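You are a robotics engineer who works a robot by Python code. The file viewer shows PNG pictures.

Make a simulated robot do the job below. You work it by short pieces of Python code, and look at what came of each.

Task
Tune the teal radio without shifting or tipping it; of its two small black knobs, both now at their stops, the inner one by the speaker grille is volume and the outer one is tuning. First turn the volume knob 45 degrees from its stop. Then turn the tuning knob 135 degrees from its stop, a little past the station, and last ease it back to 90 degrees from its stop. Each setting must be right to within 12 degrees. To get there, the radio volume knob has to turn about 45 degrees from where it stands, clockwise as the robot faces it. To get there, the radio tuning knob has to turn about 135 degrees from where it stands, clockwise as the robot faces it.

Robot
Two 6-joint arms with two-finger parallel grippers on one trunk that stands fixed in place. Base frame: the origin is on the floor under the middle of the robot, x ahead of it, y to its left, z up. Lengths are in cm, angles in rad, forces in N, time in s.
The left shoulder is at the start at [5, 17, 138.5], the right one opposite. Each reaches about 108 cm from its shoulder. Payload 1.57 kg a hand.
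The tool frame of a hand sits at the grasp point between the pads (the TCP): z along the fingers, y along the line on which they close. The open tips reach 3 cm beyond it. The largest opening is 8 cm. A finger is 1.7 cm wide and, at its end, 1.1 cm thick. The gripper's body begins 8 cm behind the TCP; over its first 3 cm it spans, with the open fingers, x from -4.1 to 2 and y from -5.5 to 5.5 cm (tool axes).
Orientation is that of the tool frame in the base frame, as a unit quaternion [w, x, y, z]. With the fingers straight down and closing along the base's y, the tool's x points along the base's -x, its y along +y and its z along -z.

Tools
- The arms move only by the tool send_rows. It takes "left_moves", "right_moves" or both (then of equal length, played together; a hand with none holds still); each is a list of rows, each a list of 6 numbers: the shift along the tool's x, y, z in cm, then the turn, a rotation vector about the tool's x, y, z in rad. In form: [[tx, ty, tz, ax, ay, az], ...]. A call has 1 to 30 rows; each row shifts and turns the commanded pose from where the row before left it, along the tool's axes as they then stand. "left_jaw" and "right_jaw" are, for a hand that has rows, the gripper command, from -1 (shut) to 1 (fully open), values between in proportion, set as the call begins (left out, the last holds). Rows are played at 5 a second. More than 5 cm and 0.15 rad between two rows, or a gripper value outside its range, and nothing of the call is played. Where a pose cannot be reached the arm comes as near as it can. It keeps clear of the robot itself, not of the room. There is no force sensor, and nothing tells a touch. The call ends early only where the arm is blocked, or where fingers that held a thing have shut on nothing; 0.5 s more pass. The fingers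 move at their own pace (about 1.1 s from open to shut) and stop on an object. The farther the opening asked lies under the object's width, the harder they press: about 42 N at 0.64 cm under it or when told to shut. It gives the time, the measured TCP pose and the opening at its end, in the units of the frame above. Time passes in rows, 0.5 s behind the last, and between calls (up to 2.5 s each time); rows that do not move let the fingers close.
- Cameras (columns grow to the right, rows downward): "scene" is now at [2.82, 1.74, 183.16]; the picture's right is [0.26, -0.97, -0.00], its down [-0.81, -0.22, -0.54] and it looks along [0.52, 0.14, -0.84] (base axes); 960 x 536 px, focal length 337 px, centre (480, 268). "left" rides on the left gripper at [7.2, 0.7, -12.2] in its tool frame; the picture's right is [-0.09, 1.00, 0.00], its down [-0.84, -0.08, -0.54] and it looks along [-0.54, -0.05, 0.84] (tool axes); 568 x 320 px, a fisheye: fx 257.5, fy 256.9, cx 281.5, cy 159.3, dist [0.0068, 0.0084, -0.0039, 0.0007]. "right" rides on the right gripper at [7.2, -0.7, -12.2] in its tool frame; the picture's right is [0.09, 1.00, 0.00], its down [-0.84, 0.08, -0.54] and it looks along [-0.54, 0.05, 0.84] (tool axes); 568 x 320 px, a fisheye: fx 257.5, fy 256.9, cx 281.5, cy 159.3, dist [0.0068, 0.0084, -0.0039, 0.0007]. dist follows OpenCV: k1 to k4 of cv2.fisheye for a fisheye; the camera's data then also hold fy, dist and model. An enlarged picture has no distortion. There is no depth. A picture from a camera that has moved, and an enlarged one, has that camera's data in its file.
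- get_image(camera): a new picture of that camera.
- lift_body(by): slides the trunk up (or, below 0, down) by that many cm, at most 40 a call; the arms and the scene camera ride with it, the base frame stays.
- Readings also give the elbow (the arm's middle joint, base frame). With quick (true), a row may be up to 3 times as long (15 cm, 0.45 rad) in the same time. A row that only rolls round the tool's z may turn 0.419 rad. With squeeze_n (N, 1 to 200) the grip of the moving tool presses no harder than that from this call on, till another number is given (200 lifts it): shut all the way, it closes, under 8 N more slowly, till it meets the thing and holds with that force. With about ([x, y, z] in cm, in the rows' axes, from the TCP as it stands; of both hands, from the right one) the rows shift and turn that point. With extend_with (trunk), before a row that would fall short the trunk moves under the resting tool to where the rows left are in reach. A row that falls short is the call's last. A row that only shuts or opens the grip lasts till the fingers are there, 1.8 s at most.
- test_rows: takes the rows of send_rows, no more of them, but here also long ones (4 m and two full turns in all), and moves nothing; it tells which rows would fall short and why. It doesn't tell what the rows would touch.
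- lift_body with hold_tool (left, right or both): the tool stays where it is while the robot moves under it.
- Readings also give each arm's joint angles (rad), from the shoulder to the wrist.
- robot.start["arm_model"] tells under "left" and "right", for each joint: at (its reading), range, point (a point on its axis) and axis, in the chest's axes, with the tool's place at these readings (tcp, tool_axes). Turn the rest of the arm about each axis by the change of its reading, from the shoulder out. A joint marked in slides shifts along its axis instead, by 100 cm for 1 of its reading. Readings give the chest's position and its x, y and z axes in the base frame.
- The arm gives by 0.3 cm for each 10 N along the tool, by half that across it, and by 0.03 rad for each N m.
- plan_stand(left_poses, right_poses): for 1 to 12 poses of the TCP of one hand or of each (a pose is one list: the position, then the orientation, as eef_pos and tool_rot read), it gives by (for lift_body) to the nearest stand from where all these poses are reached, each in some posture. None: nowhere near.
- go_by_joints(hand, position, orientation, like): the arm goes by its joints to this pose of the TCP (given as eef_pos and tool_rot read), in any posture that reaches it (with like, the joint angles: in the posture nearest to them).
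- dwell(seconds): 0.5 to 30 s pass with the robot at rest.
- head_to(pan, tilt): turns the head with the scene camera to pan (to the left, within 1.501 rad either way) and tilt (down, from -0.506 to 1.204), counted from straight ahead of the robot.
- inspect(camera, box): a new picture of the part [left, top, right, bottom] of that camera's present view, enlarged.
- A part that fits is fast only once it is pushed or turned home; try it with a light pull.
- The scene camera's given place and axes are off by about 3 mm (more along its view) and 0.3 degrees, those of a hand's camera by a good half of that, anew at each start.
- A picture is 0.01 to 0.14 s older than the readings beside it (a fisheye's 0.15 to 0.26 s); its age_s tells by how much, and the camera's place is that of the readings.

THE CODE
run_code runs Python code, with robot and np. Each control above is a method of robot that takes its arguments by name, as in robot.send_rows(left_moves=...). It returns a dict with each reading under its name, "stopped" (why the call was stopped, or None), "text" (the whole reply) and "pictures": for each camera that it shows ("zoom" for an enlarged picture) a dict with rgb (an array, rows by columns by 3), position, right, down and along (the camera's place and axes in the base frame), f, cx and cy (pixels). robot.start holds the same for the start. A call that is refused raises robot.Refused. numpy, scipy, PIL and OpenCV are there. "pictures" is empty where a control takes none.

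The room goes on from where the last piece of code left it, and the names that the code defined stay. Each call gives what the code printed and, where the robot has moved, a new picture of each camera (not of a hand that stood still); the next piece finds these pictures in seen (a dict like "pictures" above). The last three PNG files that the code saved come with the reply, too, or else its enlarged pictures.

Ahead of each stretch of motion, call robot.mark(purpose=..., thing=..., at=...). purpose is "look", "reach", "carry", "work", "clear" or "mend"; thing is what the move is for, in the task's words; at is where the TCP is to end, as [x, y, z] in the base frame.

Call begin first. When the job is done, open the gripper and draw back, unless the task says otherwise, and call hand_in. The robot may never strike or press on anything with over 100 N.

Request:
begin()

```text
The code runs in /workdir/runs/start0.
time_s: 0.0
left_eef_pos: [72.81, 10.55, 116.43]
left_tool_rot: [0.0, 0.0, 1.0, 0.0]
left_width: 8.02
left_joint angles: [-0.094, 0.0, 0.124, 0.157, 0.0, -1.571, 0.094]
left_elbow: [62.4, 11.61, 138.35]
right_eef_pos: [62.15, -39.89, 116.35]
right_tool_rot: [0.001, 0.0, 1.0, 0.0]
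right_width: 8.0
right_joint angles: [0.382, 0.0, 0.096, 0.119, 0.0, -1.571, -0.382]
right_elbow: [52.85, -36.05, 138.22]
trunk travel left (down, up): [-89.0, 8.0]
chest position: [0.03, -0.08, 138.47]
chest axes: [[1.0, 0.0, -0.0006], [0.0, 1.0, 0.0004], [0.0006, -0.0004, 1.0]]
head pan, tilt: [0.265, 1.004]
at 0 s; pictures: scene, right, left
```

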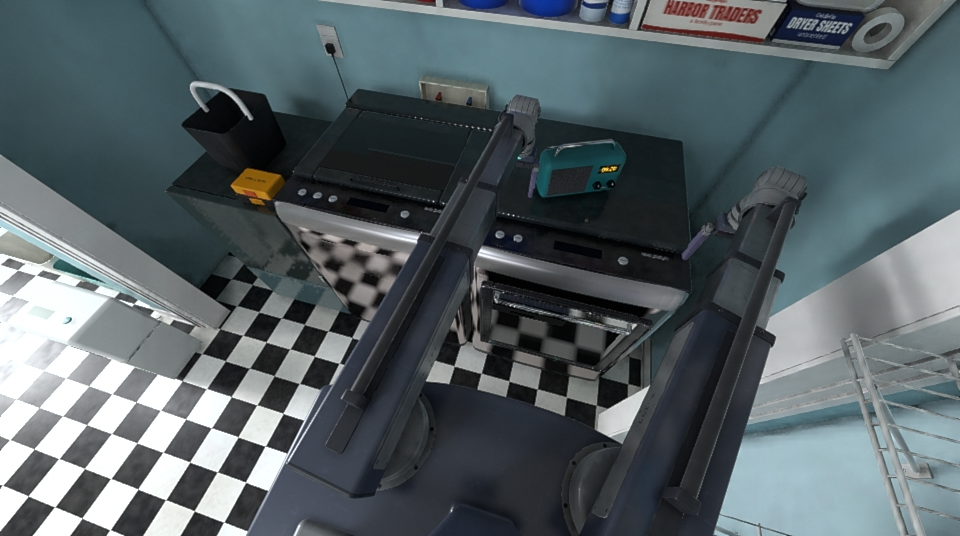

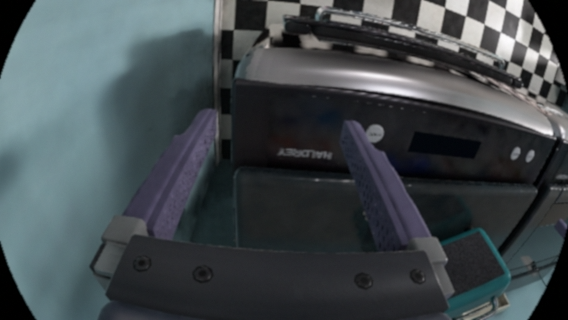

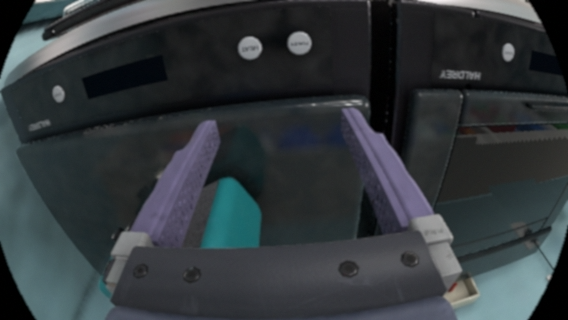

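```python
import json
s=robot.start
print(s.keys())
print(s['arm_model'])
for k,p in s['pictures'].items():
    print(k,{a:b for a,b in p.items() if a!='rgb'})
r=robot.inspect(camera='scene',box=[520,120,650,215])
z=r['pictures']['zoom']; print({a:b for a,b in z.items() if a!='rgb'}, z['rgb'].shape)
Z0=z
```

```text
dict_keys(['stopped', 'text', 'time_s', 'left_eef_pos', 'left_tool_rot', 'left_width', 'left_joint angles', 'left_elbow', 'right_eef_pos', 'right_tool_rot', 'right_width', 'right_joint angles', 'right_elbow', 'trunk travel left (down, up)', 'chest position', 'chest axes', 'head pan, tilt', 'pictures', 'arm_model'])
{'left': {'at': [-0.09442, 0.0, 0.12339, 0.15638, 0.00035, -1.57045, 0.09425], 'range': [[-1.8675, 1.8675], [0.0, 0.0], [0.0, 0.24435], [0.0, 0.24435], [-2.86234, 2.86234], [-2.00713, 2.00713], [-3.00197, 3.00197]], 'point': [[4.92, 17.05, -10.94], [4.92, 17.06, 0.06], [45.07, 13.25, 0.09], [62.63, 11.59, 0.1], [62.63, 11.59, 0.1], [72.58, 10.64, 0.11], [72.59, 10.64, -6.39]], 'axis': [[-0.0006, 0.0004, 1.0], [0.0, 0.0, 0.0], [0.9955, -0.0944, 0.0007], [0.9955, -0.0944, 0.0007], [-0.9955, 0.0944, -0.0007], [-0.0944, -0.9955, 0.0007], [-0.0009, 0.0008, 1.0]], 'slides': [False, False, True, True, False, False, False], 'tcp': [72.6, 10.63, -21.89], 'tool_axes': [[-1.0, 0.0002, -0.0009], [0.0002, 1.0, -0.0008], [0.0009, -0.0008, -1.0]]}, 'right': {'at': [0.38135, 0.0, 0.09634, 0.11833, 0.0, -1.5708, -0.38135], 'range': [[-1.8675, 1.8675], [0.0, 0.0], [0.0, 0.24435], [0.0, 0.24435], [-2.86234, 2.86234], [-2.00713, 2.00713], [-3.00197, 3.00197]], 'point': [[4.92, -16.95, -10.92], [4.92, -16.94, 0.08], [39.85, -30.96, 0.11], [52.69, -36.11, 0.12], [52.69, -36.11, 0.12], [61.98, -39.83, 0.12], [61.98, -39.83, -6.38]], 'axis': [[0.0006, -0.0004, -1.0], [0.0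, 0.0, 0.0], [0.9282, -0.3722, 0.0007], [0.9282, -0.3722, 0.0007], [0.9282, -0.3722, 0.0007], [-0.3722, -0.9281, 0.0002], [0.0006, -0.0005, -1.0]], 'slides': [False, False, True, True, False, False, False], 'tcp': [61.99, -39.84, -21.88], 'tool_axes': [[-1.0, 0.0, -0.0006], [0.0, 1.0, -0.0005], [0.0006, -0.0005, -1.0]]}}
scene {'position': array([  2.82,   1.74, 183.16]), 'right': array([ 2.616e-01, -9.652e-01, -5.000e-04]), 'down': array([-0.8142, -0.2204, -0.5371]), 'along': array([ 0.5183,  0.1409, -0.8435]), 'f': 336.9, 'cx': 480.0, 'cy': 268.0, 'age_s': 0.041}
right {'position': array([ 54.87, -40.56, 128.6 ]), 'right': array([-0.0914,  0.9958,  0.0014]), 'down': array([0.8377, 0.0761, 0.5409]), 'along': array([ 0.5385,  0.0506, -0.8411]), 'f': 257.5, 'cx': 281.5, 'cy': 159.3, 'fy': 256.9, 'dist': array([ 0.0068,  0.0084, -0.0039,  0.0007]), 'model': 'fisheye', 'age_s': 0.232}
left {'position': array([ 65.56,  11.07, 128.7 ]), 'right': array([9.250e-02, 9.957e-01, 6.000e-04]), 'down': array([ 0.8378, -0.0782,  0.5403]), 'along': array([ 0.5381, -0.0495, -0.8415]), 'f': 257.5, 'cx': 281.5, 'cy': 159.3, 'fy': 256.9, 'dist': array([ 0.0068,  0.0084, -0.0039,  0.0007]), 'model': 'fisheye', 'age_s': 0.202}
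{'position': array([  2.82,   1.74, 183.16]), 'right': array([ 2.616e-01, -9.652e-01, -5.000e-04]), 'down': array([-0.8142, -0.2204, -0.5371]), 'along': array([ 0.5183,  0.1409, -0.8435]), 'f': 1901.0, 'cx': -112.4, 'cy': 835.0, 'age_s': 0.041} (536, 960, 3)
at 0 s; pictures: 002_zoom.png
```

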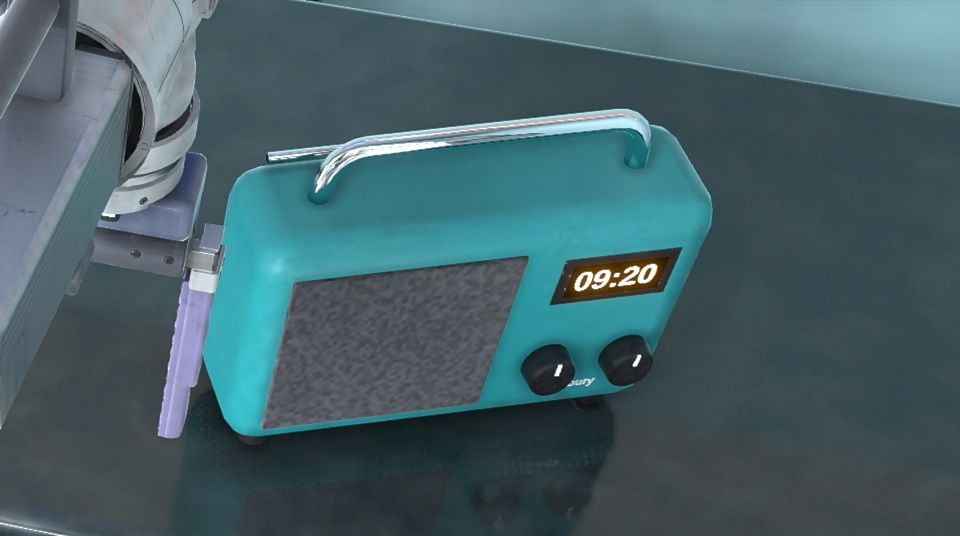

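```python
import cv2
from PIL import Image
from scipy.spatial.transform import Rotation as Rot
def ray(p,u,v):
    if p.get('model')=='fisheye':
        K=np.array([[p['f'],0,p['cx']],[0,p['fy'],p['cy']],[0,0,1.]])
        x,y=cv2.fisheye.undistortPoints(np.array([[[u,v]]],float),K,np.array(p['dist'],float))[0,0]
    else:
        x=(u-p['cx'])/p['f']; y=(v-p['cy'])/p.get('fy',p['f'])
    d=np.array(p['right'])*x+np.array(p['down'])*y+np.array(p['along'])
    return np.array(p['position'],float),d/np.linalg.norm(d)
def proj(p,P):
    d=np.array(P,float)-p['position']
    c=np.array([d@p['right'],d@p['down'],d@p['along']])
    if p.get('model')=='fisheye':
        r=np.hypot(c[0],c[1]); th=np.arctan2(r,c[2]); k=p['dist']
        td=th*(1+k[0]*th**2+k[1]*th**4+k[2]*th**6+k[3]*th**8)
        return np.array([p['cx']+p['f']*td*c[0]/r,p['cy']+p['fy']*td*c[1]/r])
    return np.array([p['cx']+p['f']*c[0]/c[2],p['cy']+p.get('fy',p['f'])*c[1]/c[2]])
def tri(rs):
    A=np.zeros((3,3));b=np.zeros(3)
    for o,d in rs:
        M=np.eye(3)-np.outer(d,d);A+=M;b+=M@o
    P=np.linalg.solve(A,b)
    return P,[float(np.linalg.norm(np.cross(P-o,d))) for o,d in rs]
def onz(p,u,v,z):
    o,d=ray(p,u,v);return o+d*(z-o[2])/d[2]
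def info(z): return {a:b for a,b in z.items() if a!='rgb'}
ZR=robot.inspect(camera='right',box=[340,100,568,320])['pictures']['zoom']
ZL=robot.inspect(camera='left',box=[20,10,340,260])['pictures']['zoom']
ZS=robot.inspect(camera='scene',box=[460,130,720,300])['pictures']['zoom']
print(info(ZR),info(ZL),info(ZS))
```

```text
{'position': array([ 54.87, -40.56, 128.6 ]), 'right': array([-0.0914,  0.9958,  0.0014]), 'down': array([0.8377, 0.0761, 0.5409]), 'along': array([ 0.5385,  0.0506, -0.8411]), 'f': 221.7, 'cx': 92.5, 'cy': 92.5, 'age_s': 0.232} {'position': array([ 65.56,  11.07, 128.7 ]), 'right': array([9.250e-02, 9.957e-01, 6.000e-04]), 'down': array([ 0.8378, -0.0782,  0.5403]), 'along': array([ 0.5381, -0.0495, -0.8415]), 'f': 202.4, 'cx': 433.7, 'cy': 433.7, 'age_s': 0.202} {'position': array([  2.82,   1.74, 183.16]), 'right': array([ 2.616e-01, -9.652e-01, -5.000e-04]), 'down': array([-0.8142, -0.2204, -0.5371]), 'along': array([ 0.5183,  0.1409, -0.8435]), 'f': 1062.3, 'cx': 133.2, 'cy': 435.1, 'age_s': 0.041}
at 0 s; pictures: 003_zoom.png, 004_zoom.png, 005_zoom.png
```

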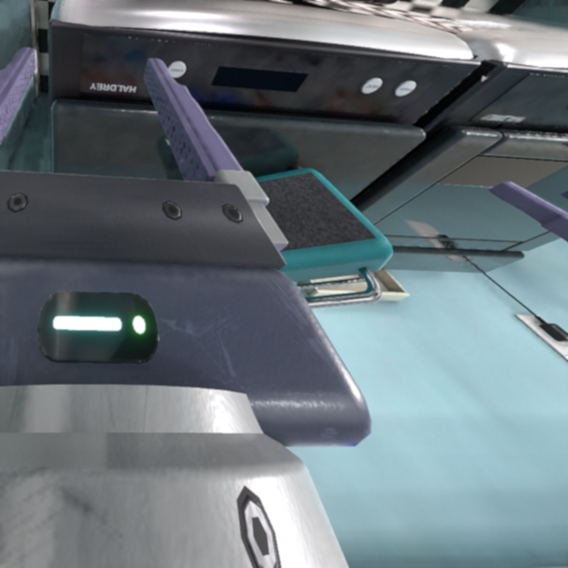

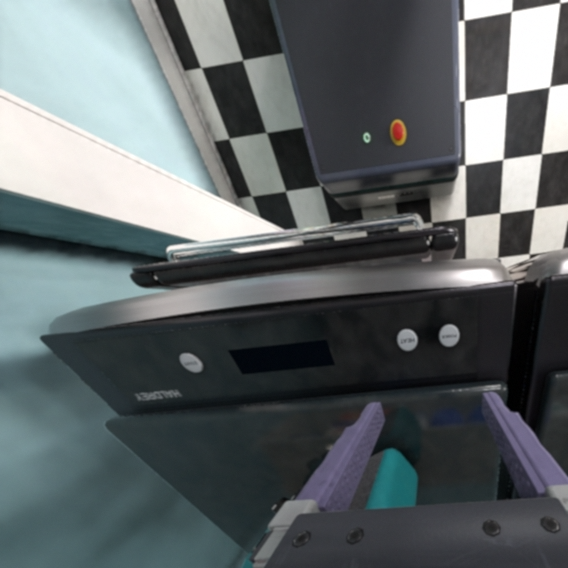

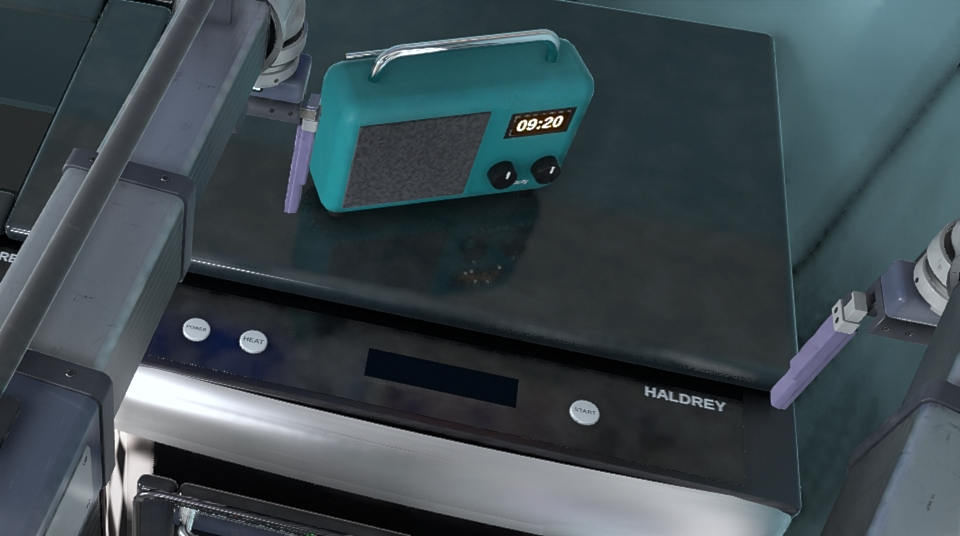

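```python
ZR2=robot.inspect(camera='right',box=[435,220,525,310])['pictures']['zoom']
print(info(ZR2))
np.set_printoptions(precision=2,suppress=True)
print('power',tri([ray(ZS,196,328),ray(ZL,449,336),ray(ZR,406,88)]))
print('heat',tri([ray(ZS,253,341),ray(ZL,407,340),ray(ZR,372,86)]))
print('start',tri([ray(ZS,585,412),ray(ZL,190,363),ray(ZR,176,69)]))
print('grille bl',tri([ray(Z0,263,428),ray(ZR,311,174)]))
print('grille tl',tri([ray(Z0,294,282),ray(ZR,376,237)]))
print('glass corner',tri([ray(ZL,106,423),ray(ZR,54,100)]))
print('glass corner',tri([ray(ZL,505,387),ray(ZR,424,130)]))
ZL2=robot.inspect(camera='left',box=[90,170,270,300])['pictures']['zoom']
print(info(ZL2))
```

```text
{'position': array([ 54.87, -40.56, 128.6 ]), 'right': array([-0.0914,  0.9958,  0.0014]), 'down': array([0.8377, 0.0761, 0.5409]), 'along': array([ 0.5385,  0.0506, -0.8411]), 'f': 588.9, 'cx': -406.5, 'cy': -98.8, 'age_s': 0.232}
power (array([69.48, 13.05, 97.45]), [0.2539064826770772, 0.18878161236387073, 0.21823240823317322])
heat (array([69.5 ,  7.1 , 97.43]), [0.2072877103781348, 0.1677092827995162, 0.10120046871059273])
start (array([ 69.55, -25.83,  97.31]), [0.2478707672204687, 0.19828595660527468, 0.22967490977917934])
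grille bl (array([ 84.76,   1.46, 103.12]), [0.1216730037947451, 0.12167300379473174])
grille tl (array([ 84.65,   1.62, 113.71]), [0.08192015528050861, 0.08192015528050922])
glass corner (array([ 76.73, -45.04,  98.8 ]), [0.6254181004477376, 0.6254181004477477])
glass corner (array([76.74, 20.89, 99.09]), [0.3626371547389125, 0.3626371547389011])
{'position': array([ 65.56,  11.07, 128.7 ]), 'right': array([0.09, 1.  , 0.  ]), 'down': array([ 0.84, -0.08,  0.54]), 'along': array([ 0.54, -0.05, -0.84]), 'f': 567.3, 'cx': 593.2, 'cy': 53.5, 'age_s': 0.202}
at 0 s; pictures: 006_zoom.png, 007_zoom.png
```

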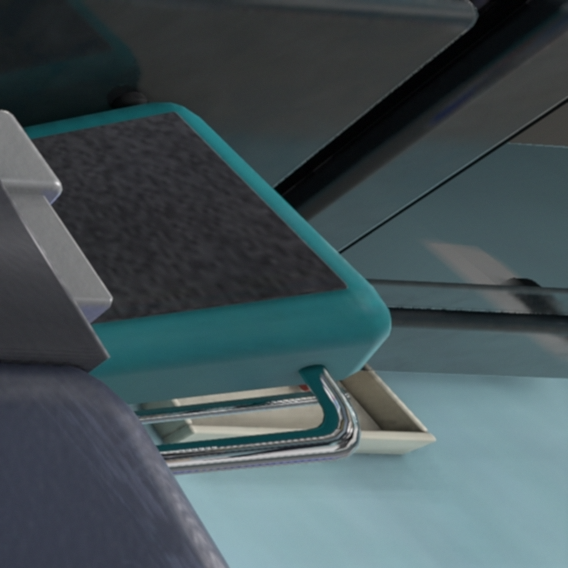

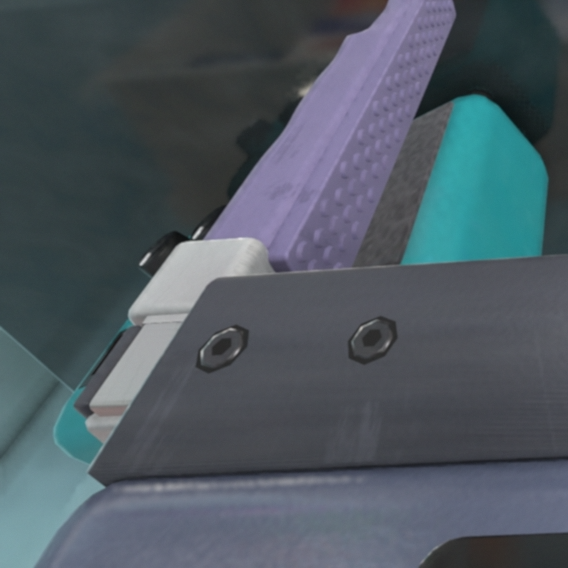

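```python
gbl,e=tri([ray(Z0,263,428),ray(ZR2,174,111),ray(ZL2,452,101)]);print(gbl,e)
gtl,e=tri([ray(Z0,294,282),ray(ZR2,347,288)]);print(gtl,e)
gbr=onz(Z0,478,404,gbl[2]); gtr=onz(Z0,528,256,gtl[2]); print(gbr,gtr)
for a,b in((gbl,gbr),(gtl,gtr)):
    d=b-a; print(np.degrees(np.arctan2(d[0],-d[1])),np.linalg.norm(d))
print('tune mark',tri([ray(Z0,637,360),ray(ZL2,147,258)]))
print('vol mark',tri([ray(Z0,558,370),ray(ZL2,197,234)]))
ZK=robot.inspect(camera='scene',box=[585,172,625,196])['pictures']['zoom']; print(info(ZK))
ZW=robot.inspect(camera='scene',box=[600,0,960,420])['pictures']['zoom']; print(info(ZW))
```

```text
[ 84.44   1.37 103.08] [0.15655428180480338, 0.08655667499004738, 0.09177630649354776]
[ 84.69   1.61 113.76] [0.013249276379383309, 0.013249276379382852]
[ 89.8  -10.34 103.08] [ 90.01 -10.21 113.76]
24.598324365208352 12.873770677207236
24.229697619306503 12.961995213779817
tune mark (array([ 91.6 , -18.12, 106.77]), [0.023077275321326484, 0.023077275321345264])
vol mark (array([ 89.48, -13.83, 106.99]), [0.04412095271609499, 0.04412095271612413])
{'position': array([  2.82,   1.74, 183.16]), 'right': array([ 0.26, -0.97, -0.  ]), 'down': array([-0.81, -0.22, -0.54]), 'along': array([ 0.52,  0.14, -0.84]), 'f': 5391.0, 'cx': -1520.0, 'cy': 1612.0, 'age_s': 0.041}
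{'position': array([  2.82,   1.74, 183.16]), 'right': array([ 0.26, -0.97, -0.  ]), 'down': array([-0.81, -0.22, -0.54]), 'along': array([ 0.52,  0.14, -0.84]), 'f': 430.0, 'cx': 347.4, 'cy': 342.0, 'age_s': 0.041}
at 0 s; pictures: 008_zoom.png, 009_zoom.png
```

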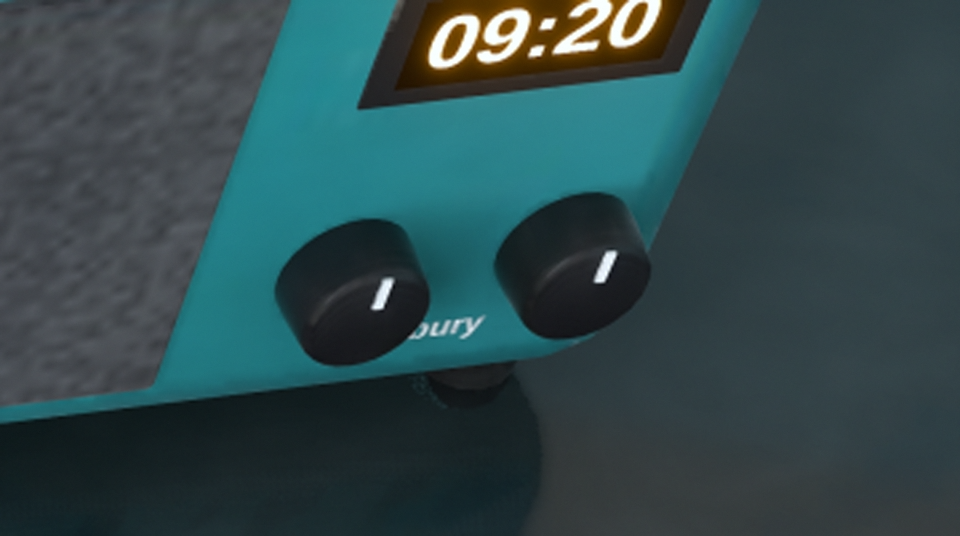

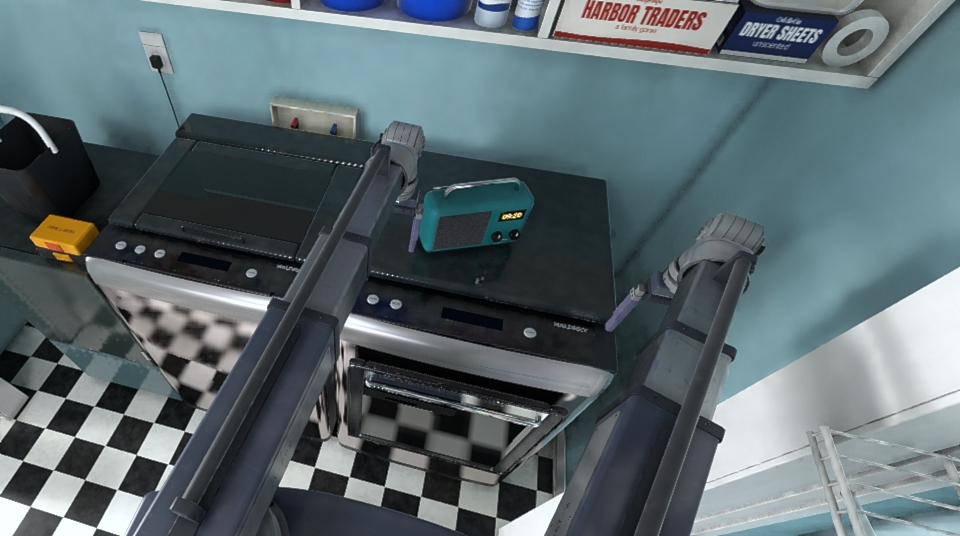

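```python
ZM=robot.inspect(camera='scene',box=[560,160,640,225])['pictures']['zoom']; print(info(ZM))
im=ZM['rgb'].astype(float)
Image.fromarray(np.clip((im-15)*3.0,0,255).astype(np.uint8)).save('refl.png')
ZG=robot.inspect(camera='scene',box=[670,160,820,270])['pictures']['zoom']; print(info(ZG))
Image.fromarray(ZG['rgb']).save('rg.png')
ZG2=robot.inspect(camera='scene',box=[470,90,580,205])['pictures']['zoom']; print(info(ZG2))
Image.fromarray(ZG2['rgb']).save('lg.png')
```

```text
{'position': array([  2.82,   1.74, 183.16]), 'right': array([ 0.26, -0.97, -0.  ]), 'down': array([-0.81, -0.22, -0.54]), 'along': array([ 0.52,  0.14, -0.84]), 'f': 2778.4, 'cx': -509.5, 'cy': 890.6, 'age_s': 0.041}
{'position': array([  2.82,   1.74, 183.16]), 'right': array([ 0.26, -0.97, -0.  ]), 'down': array([-0.81, -0.22, -0.54]), 'along': array([ 0.52,  0.14, -0.84]), 'f': 1641.8, 'cx': -811.3, 'cy': 526.3, 'age_s': 0.041}
{'position': array([  2.82,   1.74, 183.16]), 'right': array([ 0.26, -0.97, -0.  ]), 'down': array([-0.81, -0.22, -0.54]), 'along': array([ 0.52,  0.14, -0.84]), 'f': 1570.4, 'cx': 270.3, 'cy': 829.6, 'age_s': 0.041}
at 0 s; pictures: refl.png, rg.png, lg.png
```

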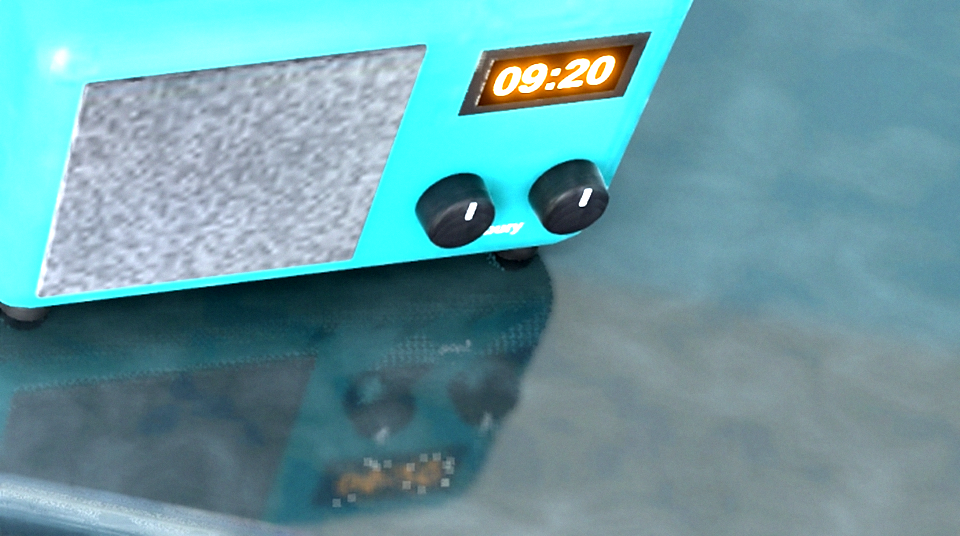

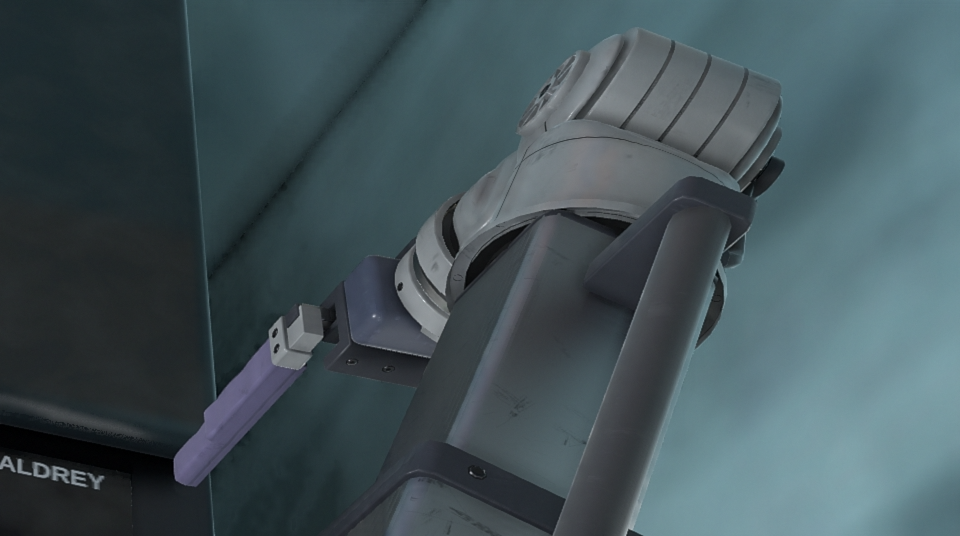

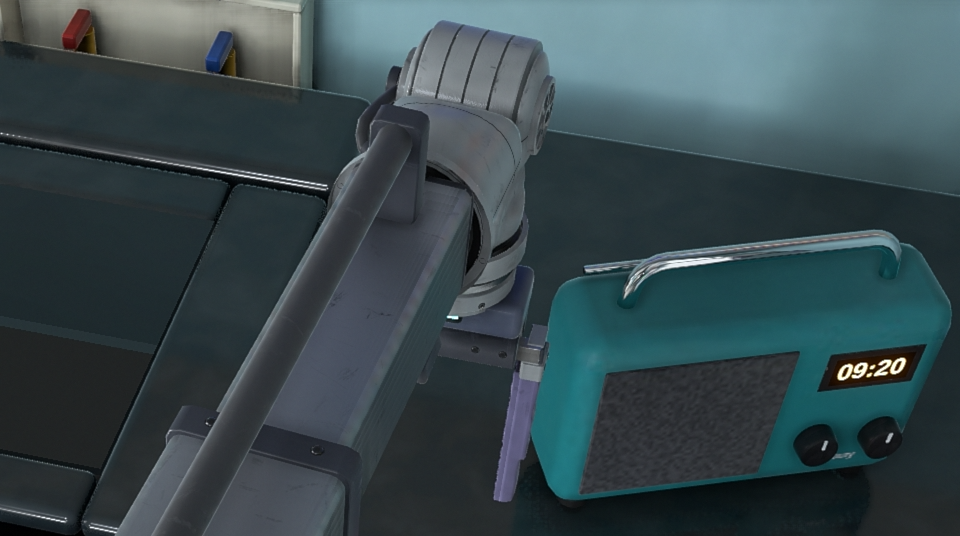

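```python
def refl_h(p,uv,P):
    o,d=ray(p,*uv)
    t=((P[:2]-o[:2])@d[:2])/(d[:2]@d[:2]); Q=o+t*d
    return (Q[2]+P[2])/2, np.linalg.norm(Q[:2]-P[:2])
tm=np.array([91.6,-18.12,106.77]); vm=np.array([89.48,-13.83,106.99])
print(refl_h(ZM,(382,434),vm),refl_h(ZM,(487,421),tm),refl_h(ZM,(317,354),gbr),refl_h(ZM,(14,394),gbl))
yaw=np.radians(24.4); n=np.array([np.cos(yaw),np.sin(yaw),0]); u=np.array([np.sin(yaw),-np.cos(yaw),0]); up=np.array([0,0,1.])
def onplane(p,uv,P0,n):
    o,d=ray(p,*uv); return o+d*((P0-o)@n)/(d@n)
print('mark offset from the grille',(tm-gbr)@n,(vm-gbr)@n)
# face outline
for name,pts in dict(vol=[(430,297),(420,325),(385,354),(343,365),(312,353),(305,330),(390,279),(378,309)],tune=[(651,268),(640,297),(603,328),(565,338),(535,328),(528,305),(611,252),(599,282)]).items():
    print(name)
    for uv in pts:
        P=onplane(ZK,uv,(tm+vm)/2,n); print(uv,P,round((P-gbr)@u,2))
# dryer's top edges
for uv in [(192,262),(400,300),(600,350),(770,380),(773,37),(570,0)]:
    print(uv,onz(ZS,*uv,100.3))
# gripper body in the tool frame
def R_of(q): return Rot.from_quat([q[1],q[2],q[3],q[0]]).as_matrix()
def q_of(R):
    q=Rot.from_matrix(R).as_quat(); return [float(q[3]),float(q[0]),float(q[1]),float(q[2])]
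def to_tool(r,pos,q):
    R=R_of(q); return R.T@(r[0]-np.array(pos)),R.T@r[1]
pr,qr=s['right_eef_pos'],s['right_tool_rot']; pl,ql=s['left_eef_pos'],s['left_tool_rot']
print('body corner',tri([to_tool(ray(ZG,376,316),pr,qr),to_tool(ray(ZR,352,403),pr,qr)]))
print('rail corner',tri([to_tool(ray(ZG,330,368),pr,qr),to_tool(ray(ZR,238,184),pr,qr)]))
print('rail corner',tri([to_tool(ray(ZG,352,344),pr,qr),to_tool(ray(ZR,286,265),pr,qr)]))
print('screw',tri([to_tool(ray(ZG,352,362),pr,qr),to_tool(ray(ZR,233,213),pr,qr)]))
for uv in [(374,256),(345,281)]:
    o,d=to_tool(ray(ZG,*uv),pr,qr)
    for y in (4,4.5): print(uv,o+d*(y-o[1])/d[1])
```

```text
(np.float64(100.60946727166652), np.float64(0.03919248102633906)) (np.float64(100.39186097793022), np.float64(0.03589022819787382)) (np.float64(100.39874316064488), np.float64(0.11060352262196906)) (np.float64(100.3355797467407), np.float64(0.1947345352447248))
mark offset from the grille -1.5781761573818869 -1.7366075143436892
vol
(430, 297) [ 90.03 -14.86 106.57] 4.21
(420, 325) [ 90.05 -14.89 105.81] 4.24
(385, 354) [ 89.84 -14.42 105.1 ] 3.73
(343, 365) [ 89.49 -13.67 104.93] 2.9
(312, 353) [ 89.17 -12.95 105.38] 2.11
(305, 330) [ 89.02 -12.63 106.06] 1.76
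(390, 279) [ 89.61 -13.92 107.21] 3.18
(378, 309) [ 89.61 -13.92 106.41] 3.18
tune
(651, 268) [ 91.93 -19.05 106.64] 8.81
(640, 297) [ 91.95 -19.09 105.85] 8.86
(603, 328) [ 91.74 -18.62 105.09] 8.35
(565, 338) [ 91.43 -17.94 104.93] 7.59
(535, 328) [ 91.11 -17.24 105.32] 6.82
(528, 305) [ 90.96 -16.9  106.01] 6.45
(611, 252) [ 91.5  -18.1  107.23] 7.77
(599, 282) [ 91.52 -18.13 106.42] 7.8
(192, 262) [ 75.75  15.26 100.3 ]
(400, 300) [ 76.3   -6.11 100.3 ]
(600, 350) [ 75.1  -25.74 100.3 ]
(770, 380) [ 75.67 -41.55 100.3 ]
(773, 37) [129.33 -44.41 100.3 ]
(570, 0) [130.27 -20.27 100.3 ]
body corner (array([  1.64,   4.04, -11.88]), [0.1054473081621353, 0.10544730816213418])
rail corner (array([ 1.88,  4.08, -8.31]), [0.06368045567499991, 0.06368045567498958])
rail corner (array([  1.87,   4.13, -10.16]), [0.057755213117098546, 0.05775521311710149])
screw (array([ 1.87,  3.52, -9.06]), [0.03970233743995299, 0.03970233743995843])
(374, 256) [ -1.61   4.   -12.1 ]
(374, 256) [ -0.8    4.5  -12.83]
(345, 281) [ -1.99   4.   -10.01]
(345, 281) [ -1.18   4.5  -10.77]
at 0 s; pictures: none, as the robot has not moved
```

```python
P=s['pictures']
print(proj(P['right'],[72.8,10.5,124]),proj(P['left'],[62.15,-39.9,124]))
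A=robot.inspect(camera='right',box=[500,170,568,300])['pictures']['zoom']; print(info(A))
B=robot.inspect(camera='left',box=[0,130,70,290])['pictures']['zoom']; print(info(B))
C=robot.inspect(camera='scene',box=[440,240,720,400])['pictures']['zoom']; print(info(C))
```

```text
[598.2  264.73] [-111.05  148.48]
{'position': array([ 54.87, -40.56, 128.6 ]), 'right': array([-0.09,  1.  ,  0.  ]), 'down': array([0.84, 0.08, 0.54]), 'along': array([ 0.54,  0.05, -0.84]), 'f': 271.8, 'cx': -15.2, 'cy': -15.2, 'age_s': 0.232}
{'position': array([ 65.56,  11.07, 128.7 ]), 'right': array([0.09, 1.  , 0.  ]), 'down': array([ 0.84, -0.08,  0.54]), 'along': array([ 0.54, -0.05, -0.84]), 'f': 242.7, 'cx': 520.4, 'cy': 47.3, 'age_s': 0.202}
{'position': array([  2.82,   1.74, 183.16]), 'right': array([ 0.26, -0.97, -0.  ]), 'down': array([-0.81, -0.22, -0.54]), 'along': array([ 0.52,  0.14, -0.84]), 'f': 1128.7, 'cx': 145.0, 'cy': 93.8, 'age_s': 0.041}
at 0 s; pictures: 013_zoom.png, 014_zoom.png, 015_zoom.png
```

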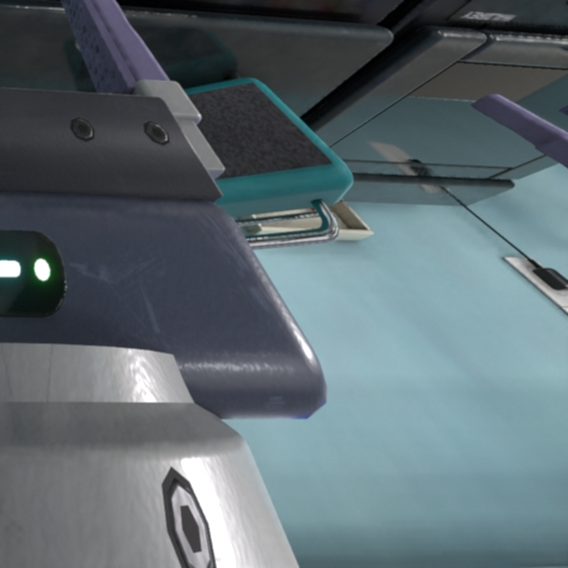

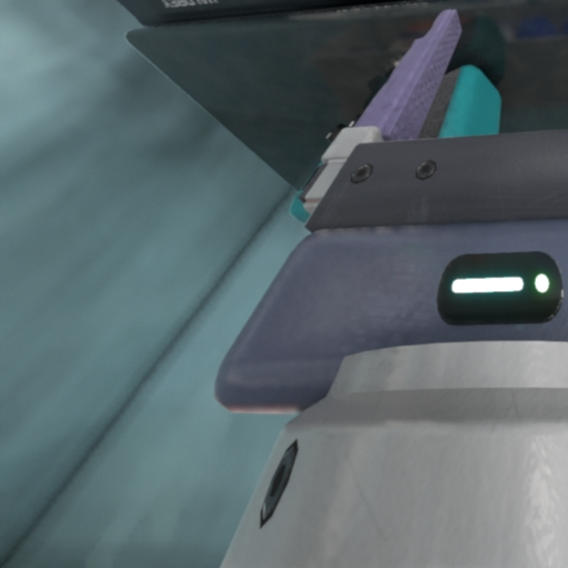

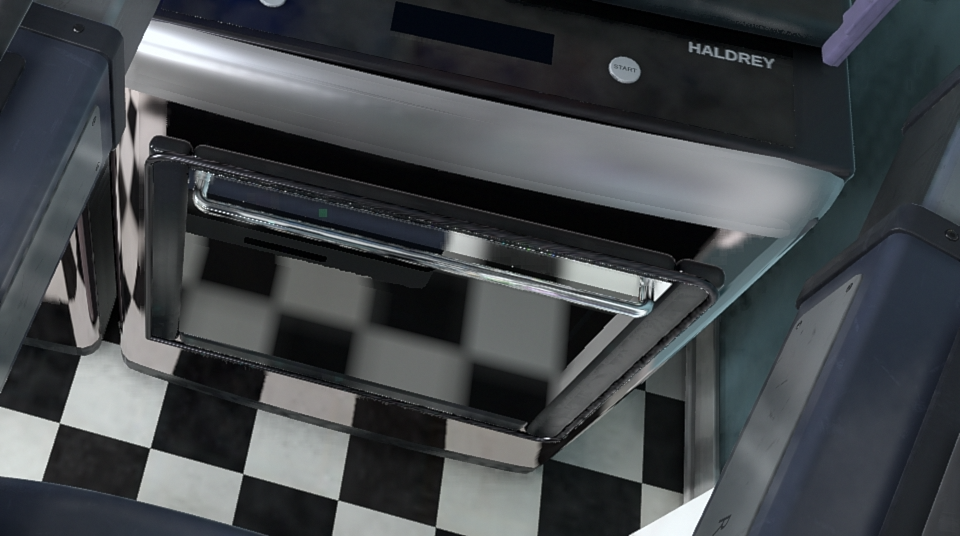

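```python
print('door top left',tri([ray(C,155,143),ray(ZL,456,238)]))
print('door top right',tri([ray(C,720,275),ray(ZL,135,277)]))
print('handle left',tri([ray(C,198,207),ray(ZL,417,216)]))
print('handle right',tri([ray(C,642,313),ray(ZL,169,247)]))
print('panel front right',tri([ray(C,848,178),ray(ZL,42,338)]))
for uv in [(515,282),(400,292),(200,315)]: print('panel edge',onz(ZL,*uv,95))
for uv in [(490,259),(400,262),(200,283)]: print('bulge',onz(ZL,*uv,88),onz(ZL,*uv,80))
# wall on the right
print('skirting',onz(C,690,470,0),onz(C,688,340,0),onz(C,720,470,8))
# wrist outline, left arm, in the plane through the wrist
W=np.array([72.8,10.55,138.4])
for uv in [(440,22),(540,42),(554,90),(535,152),(360,130),(395,70),(335,190),(470,285),(403,60)]:
    print(uv,onplane(ZG2,uv,W,np.array([1,0,0.]))-W)
W=np.array([62.15,-39.89,138.35]); a=np.array([0.928,-0.372,0]); b=np.array([0.372,0.928,0])
print('pitch axis ends')
for t in (-6,-5,-4,-3,0,3,4,5,6): print(t,proj(ZG,W+b*t),proj(ZG2,np.array([72.8,10.55,138.4])+t*np.array([.094,.9955,0])))
D=robot.inspect(camera='scene',box=[500,130,545,175])['pictures']['zoom']; print(info(D))
for y in (-4,-3,-2,0,2):
    print(y,[proj(D,np.array(pl)+R_of(ql)@np.array([-4.1,y,z])) for z in (-8,-11)],[proj(ZG,np.array(pr)+R_of(qr)@np.array([-4.1,-y,z])) for z in (-8,-11)])
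```

```text
door top left (array([57.31, 15.44, 85.78]), [0.09120633819234249, 0.09120633819234449])
door top right (array([ 57.21, -38.58,  85.89]), [0.0953141826668091, 0.09531418266682846])
handle left (array([53.39,  9.76, 82.14]), [0.25112482570123584, 0.2511248257012429])
handle right (array([ 53.3 , -32.98,  82.52]), [0.02040260137677118, 0.020402601376778164])
panel front right (array([ 64.21, -45.38,  96.37]), [0.41790619257696765, 0.41790619257697087])
panel edge [64.14 22.13 95.  ]
panel edge [63.8   6.63 95.  ]
panel edge [ 63.81 -22.46  95.  ]
bulge [60.6  20.25 88.  ] [59.63 22.05 80.  ]
bulge [59.67  6.41 88.  ] [58.52  5.49 80.  ]
bulge [ 59.26 -26.24  88.  ] [ 58.03 -33.58  80.  ]
skirting [ 69.66 -69.65   0.  ] [ 91.75 -69.08   0.  ] [ 67.93 -70.92   8.  ]
(440, 22) [0.   2.06 3.63]
(540, 42) [ 0.   -2.64  3.4 ]
(554, 90) [ 0.   -3.62  1.21]
(535, 152) [ 0.  -3.2 -2.1]
(360, 130) [ 0.    5.56 -2.44]
(395, 70) [0.   4.01 0.97]
(335, 190) [ 0.    6.71 -6.04]
(470, 285) [  0.    -0.87 -10.4 ]
(403, 60) [0.   3.66 1.53]
pitch axis ends
-6 [824.39 201.42] [597.44 128.36]
-5 [794.25 189.5 ] [576.83 123.89]
-4 [764.44 177.71] [556.32 119.44]
-3 [734.94 166.04] [535.91 115.02]
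0 [648.26 131.74] [475.31 101.87]
3 [564.22  98.5 ] [415.61  88.93]
4 [536.77  87.64] [395.91  84.66]
5 [509.6   76.89] [376.3   80.41]
6 [482.71  66.25] [356.8   76.18]
{'position': array([  2.82,   1.74, 183.16]), 'right': array([ 0.26, -0.97, -0.  ]), 'down': array([-0.81, -0.22, -0.54]), 'along': array([ 0.52,  0.14, -0.84]), 'f': 4013.3, 'cx': -26.2, 'cy': 1643.7, 'age_s': 0.041}
-4 [array([642.64, 292.29]), array([662.24, 177.45])] [array([315.06, 276.18]), array([353.23, 232.35])]
-3 [array([597.94, 284.47]), array([616.19, 169.59])] [array([337.69, 280.42]), array([376.71, 236.65])]
-2 [array([553.38, 276.68]), array([570.29, 161.75])] [array([360.41, 284.68]), array([400.27, 240.97])]
0 [array([464.67, 261.16]), array([478.94, 146.16])] [array([406.1 , 293.24]), array([447.67, 249.66])]
2 [array([376.53, 245.74]), array([388.18, 130.66])] [array([452.12, 301.86]), array([495.43, 258.41])]
at 0 s; pictures: 016_zoom.png
```

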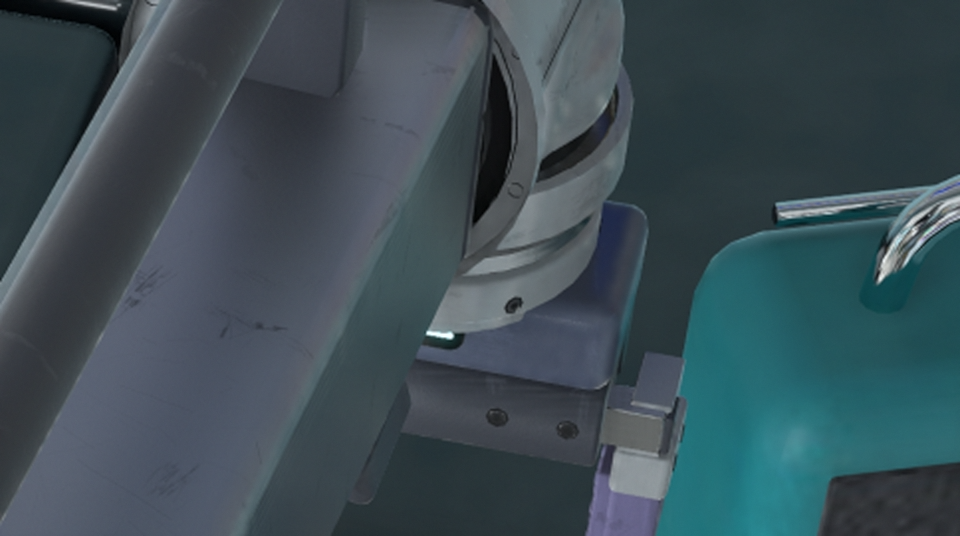

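```python
AM=s['arm_model']
def fk(hand,q,chest=np.array([0.03,-0.08,138.47])):
    m=AM[hand]; T=np.eye(4)
    for i in range(7):
        dq=q[i]-m['at'][i]; ax=np.array(m['axis'][i],float); p=np.array(m['point'][i],float); M=np.eye(4)
        if np.linalg.norm(ax)<.5: continue
        ax/=np.linalg.norm(ax)
        if m['slides'][i]: M[:3,3]=ax*100*dq
        else:
            R=Rot.from_rotvec(ax*dq).as_matrix(); M[:3,:3]=R; M[:3,3]=p-R@p
        T=T@M
    R0=Rot.from_matrix(np.array(m['tool_axes']).T).as_matrix()
    return T[:3,:3]@np.array(m['tcp'])+T[:3,3]+chest, T[:3,:3]@R0
def rows_from(p0,R0,poses):
    out=[]
    for p,R in poses:
        out.append([float(v) for v in np.r_[R0.T@(p-p0),Rot.from_matrix(R0.T@R).as_rotvec()]]); p0,R0=p,R
    return out
def Rk(phi,n=None):
    n=globals()['n'] if n is None else n
    x=np.array([0,0,1.]); x=x-n*(x@n); x/=np.linalg.norm(x); y=np.cross(n,x)
    return np.c_[x,y,n]@Rot.from_rotvec([0,0,np.radians(phi)]).as_matrix()
VOL=np.array([89.61,-13.92,106.1]); TUN=np.array([91.51,-18.11,106.1])
from scipy.optimize import least_squares
def ik(hand,p,R,q0):
    def f(x):
        q=[x[0],0,x[1]*.45,x[1]*.55,x[2],x[3],x[4]]
        P,Q=fk(hand,q); P=P+[0,0,x[5]]
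        return np.r_[P-p,30*Rot.from_matrix(Q.T@R).as_rotvec()]
    r=least_squares(f,q0); x=r.x
    return np.array([x[0],0,x[1]*.45,x[1]*.55,x[2],x[3],x[4]]),x[5],r.cost
pre=VOL-n*9
qpre,dz,c=ik('right',pre,Rk(-90),[.1,.2,1.5,-.5,0,-30]); print(pre,qpre,dz,c)
print(ik('right',TUN-n*1.7,Rk(60),[.1,.2,1.5,-.5,2.5,-30]))
q0=np.array(s['right_joint angles']); ql0=np.array(s['left_joint angles'])
ql1=ql0.copy(); ql1[2]=0.007; ql1[3]=0.008
N=16
ts=[(1-np.cos(np.pi*i/N))/2*.5+.5*i/N for i in range(1,N+1)]
p0,R0=fk('right',q0); pl0,Rl0=fk('left',ql0)
PR=[fk('right',q0+(qpre-q0)*t) for t in ts]; PL=[fk('left',ql0+(ql1-ql0)*t) for t in ts]
rr=rows_from(p0,R0,PR); rl=rows_from(pl0,Rl0,PL)
for a,b,r in zip(PR,PL,rr): print(a[0],b[0],np.linalg.norm(r[:3]).round(2),np.linalg.norm(r[3:]).round(3))
print(robot.test_rows(left_moves=rl,right_moves=rr)['text'])
# with the descent in the rows
PR2=[(p+[0,0,-20*t**2],R) for (p,R),t in zip(PR,ts)]; PL2=[(p+[0,0,-20*t**2],R) for (p,R),t in zip(PL,ts)]
print(robot.test_rows(left_moves=rows_from(pl0,Rl0,PL2),right_moves=rows_from(p0,R0,PR2))['text'])
print(robot.plan_stand(right_poses=[list(pre)+q_of(Rk(-90)),list(TUN-n*1.7)+q_of(Rk(60))])['text'])
```

```text
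[ 81.41 -17.64 106.1 ] [ 0.17  0.    0.08  0.09  1.57 -0.6   0.  ] -32.49551992963267 8.52137921338103e-28
(array([ 0.17,  0.  ,  0.12,  0.14,  1.57, -0.59,  2.62]), np.float64(-32.50491843497966), np.float64(1.2957963069769704e-28))
[ 63.24 -38.6  116.64] [ 71.79  10.67 116.58] 1.82 0.067
[ 64.73 -36.86 116.84] [ 70.58  10.78 116.58] 2.3 0.085
[ 66.45 -34.79 117.28] [ 69.15  10.92 116.58] 2.73 0.102
[ 68.34 -32.44 118.04] [ 67.49  11.07 116.58] 3.1 0.117
[ 70.3  -29.94 119.18] [ 65.66  11.24 116.58] 3.38 0.131
[ 72.25 -27.4  120.73] [ 63.69  11.43 116.57] 3.55 0.142
[ 74.09 -24.98 122.64] [ 61.62  11.63 116.57] 3.59 0.15
[ 75.75 -22.81 124.84] [ 59.5   11.83 116.57] 3.51 0.155
[ 77.18 -21.   127.2 ] [ 57.38  12.03 116.57] 3.3 0.156
[ 78.36 -19.6  129.57] [ 55.31  12.22 116.57] 3.0 0.154
[ 79.3  -18.61 131.81] [ 53.34  12.41 116.57] 2.62 0.148
[ 80.03 -18.   133.81] [ 51.51  12.58 116.57] 2.21 0.138
[ 80.56 -17.68 135.49] [ 49.86  12.74 116.56] 1.8 0.125
[ 80.95 -17.56 136.84] [ 48.42  12.87 116.56] 1.41 0.11
[ 81.23 -17.57 137.86] [ 47.22  12.99 116.56] 1.06 0.093
[ 81.41 -17.64 138.6 ] [ 46.26  13.08 116.56] 0.76 0.074
every row is in reach
left hand would fall short: row 3, 4, 5, 6, 7, 8, 9, 10, 11, 12, 13, 14, 15, 16 (row 3: the arm can't take that pose from this posture; short by 1.3 cm and 0.0 rad; the last pose is in reach with the trunk moved by -20.0 cm; with extend_with the robot looks for a place from which the rows are in reach)
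right hand would fall short: row 3, 4, 5, 6, 7, 8, 9, 10, 11, 12, 13, 14, 15, 16 (row 3: the arm can't take that pose from this posture; short by 1.8 cm and 0.07 rad; the last pose is in reach with the trunk moved by -20.0 cm; with extend_with the robot looks for a place from which the rows are in reach)
by: None
at 0 s; pictures: scene
```

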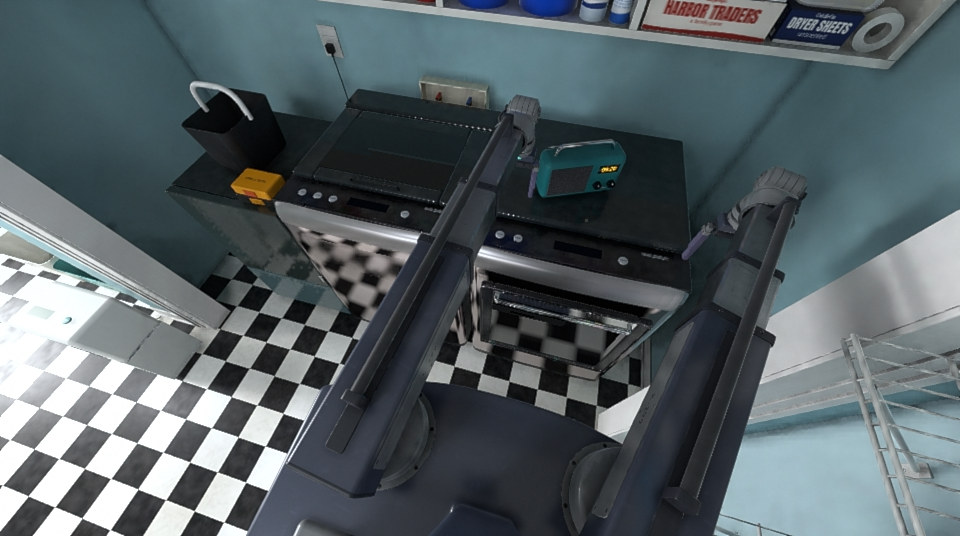

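```python
N=18
ts=[(1-np.cos(np.pi*i/N))/2*.5+.5*i/N for i in range(1,N+1)]
PR=[fk('right',q0+(qpre-q0)*t) for t in ts]; PL=[fk('left',ql0+(ql1-ql0)*t) for t in ts]
rr=rows_from(p0,R0,PR); rl=rows_from(pl0,Rl0,PL)
print(max(np.linalg.norm(r[3:]) for r in rr))
t=robot.test_rows(left_moves=rl,right_moves=rr)['text']; print(t)
print(robot.test_rows(right_moves=rr+rows_from(*PR[-1],[(pre,Rk(-90))]))['text'])
if 'every row' in t:
    robot.mark(purpose='reach',thing='radio volume knob',at=[float(v) for v in VOL-n*1.7])
    r=robot.send_rows(left_moves=rl,right_moves=rr,right_jaw=0.0); print(r['text'])
```

```text
0.13885939422019258
every row is in reach
right hand would fall short: row 19 (row 19: the arm can't take that pose from this posture; short by 32.3 cm and 0.0 rad; no clear posture reaches the last pose from here; with extend_with the robot looks for a place from which the rows are in reach)
time_s: 4.7
left_eef_pos: [46.27, 12.99, 116.36]
left_tool_rot: [0.0, 0.0, 1.0, 0.0]
left_width: 8.02
left_joint angles: [-0.096, 0.0, 0.002, 0.012, 0.0, -1.571, 0.096]
left_elbow: [36.16, 14.04, 138.29]
right_eef_pos: [81.47, -17.59, 138.37]
right_tool_rot: [0.382, 0.383, 0.595, 0.594]
right_width: 4.0
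right_joint angles: [0.169, 0.0, 0.077, 0.096, 1.571, -0.593, 0.0]
right_elbow: [51.56, -24.89, 138.82]
left joints allow a turn about the tool's z of: [2.967, -2.793]
right joints allow a turn about the tool's z of: [2.967, -2.967]
trunk travel left (down, up): [-89.0, 8.0]
chest position: [-0.01, -0.04, 138.47]
chest axes: [[1.0, 0.0, -0.0003], [0.0, 1.0, 0.0002], [0.0003, -0.0002, 1.0]]
head pan, tilt: [0.265, 1.004]
at 5 s; pictures: scene, right, left
```

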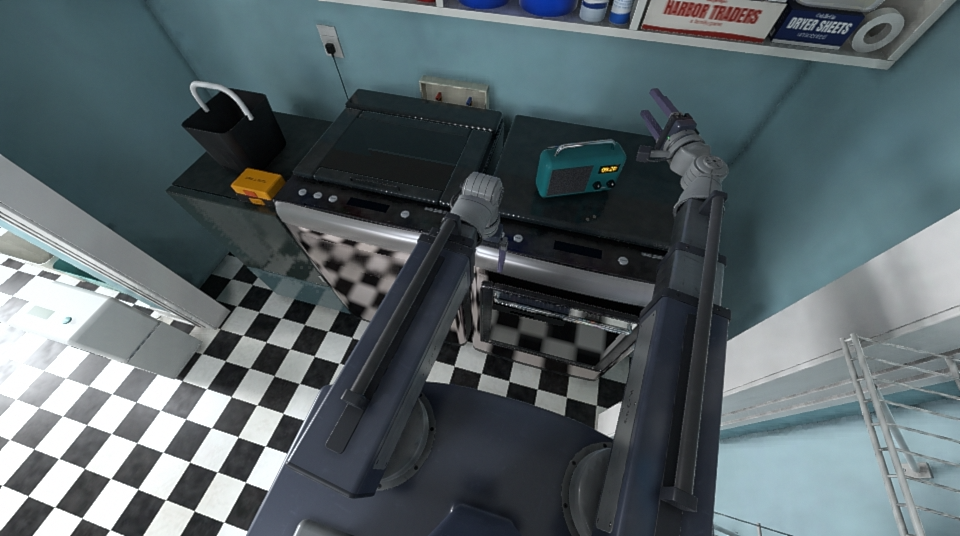

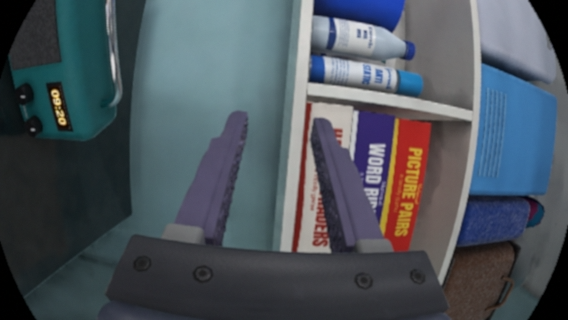

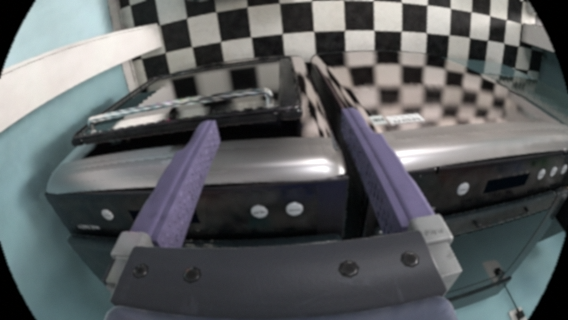

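```python
r1=r
def cur(r,h='right'): return np.array(r[h+'_eef_pos'],float),R_of(r[h+'_tool_rot'])
p,R=cur(r)
for dz in (-30,-32.3,-35):
    print(dz,robot.test_rows(right_moves=rows_from(p,R,[(p+[0,0,dz],R)]))['text'])
H1=robot.inspect(camera='right',box=[5,55,85,145])['pictures']['zoom']; print(info(H1))
G1=robot.inspect(camera='scene',box=[620,80,750,220])['pictures']['zoom']; print(info(G1))
F1=robot.inspect(camera='right',box=[190,100,380,200])['pictures']['zoom']; print(info(F1))
```

```text
-30 right hand would fall short: row 1 (row 1: the arm can't take that pose from this posture; short by 29.8 cm and 0.0 rad; the last pose is in reach with the trunk moved by -30.0 cm; with extend_with the robot looks for a place from which the rows are in reach)
-32.3 right hand would fall short: row 1 (row 1: the arm can't take that pose from this posture; short by 32.1 cm and 0.0 rad; no clear posture reaches the last pose from here; with extend_with the robot looks for a place from which the rows are in reach)
-35 right hand would fall short: row 1 (row 1: the arm can't take that pose from this posture; short by 34.8 cm and 0.0 rad; the last pose is in reach with the trunk moved by -35.0 cm; with extend_with the robot looks for a place from which the rows are in reach)
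{'position': array([ 67.33, -16.14, 137.65]), 'right': array([-0.04,  0.08,  1.  ]), 'down': array([-0.15, -0.99,  0.08]), 'along': array([ 0.99, -0.15,  0.05]), 'f': 273.7, 'cx': 586.7, 'cy': 586.7, 'age_s': 0.239}
{'position': array([  2.75,   1.79, 183.16]), 'right': array([ 0.26, -0.97, -0.  ]), 'down': array([-0.81, -0.22, -0.54]), 'along': array([ 0.52,  0.14, -0.84]), 'f': 1290.0, 'cx': -304.9, 'cy': 719.8, 'age_s': 0.047}
{'position': array([ 67.33, -16.14, 137.65]), 'right': array([-0.04,  0.08,  1.  ]), 'down': array([-0.15, -0.99,  0.08]), 'along': array([ 0.99, -0.15,  0.05]), 'f': 721.4, 'cx': 272.4, 'cy': 312.5, 'age_s': 0.239}
at 5 s; pictures: scene, 028_zoom.png, 029_zoom.png, 030_zoom.png
```

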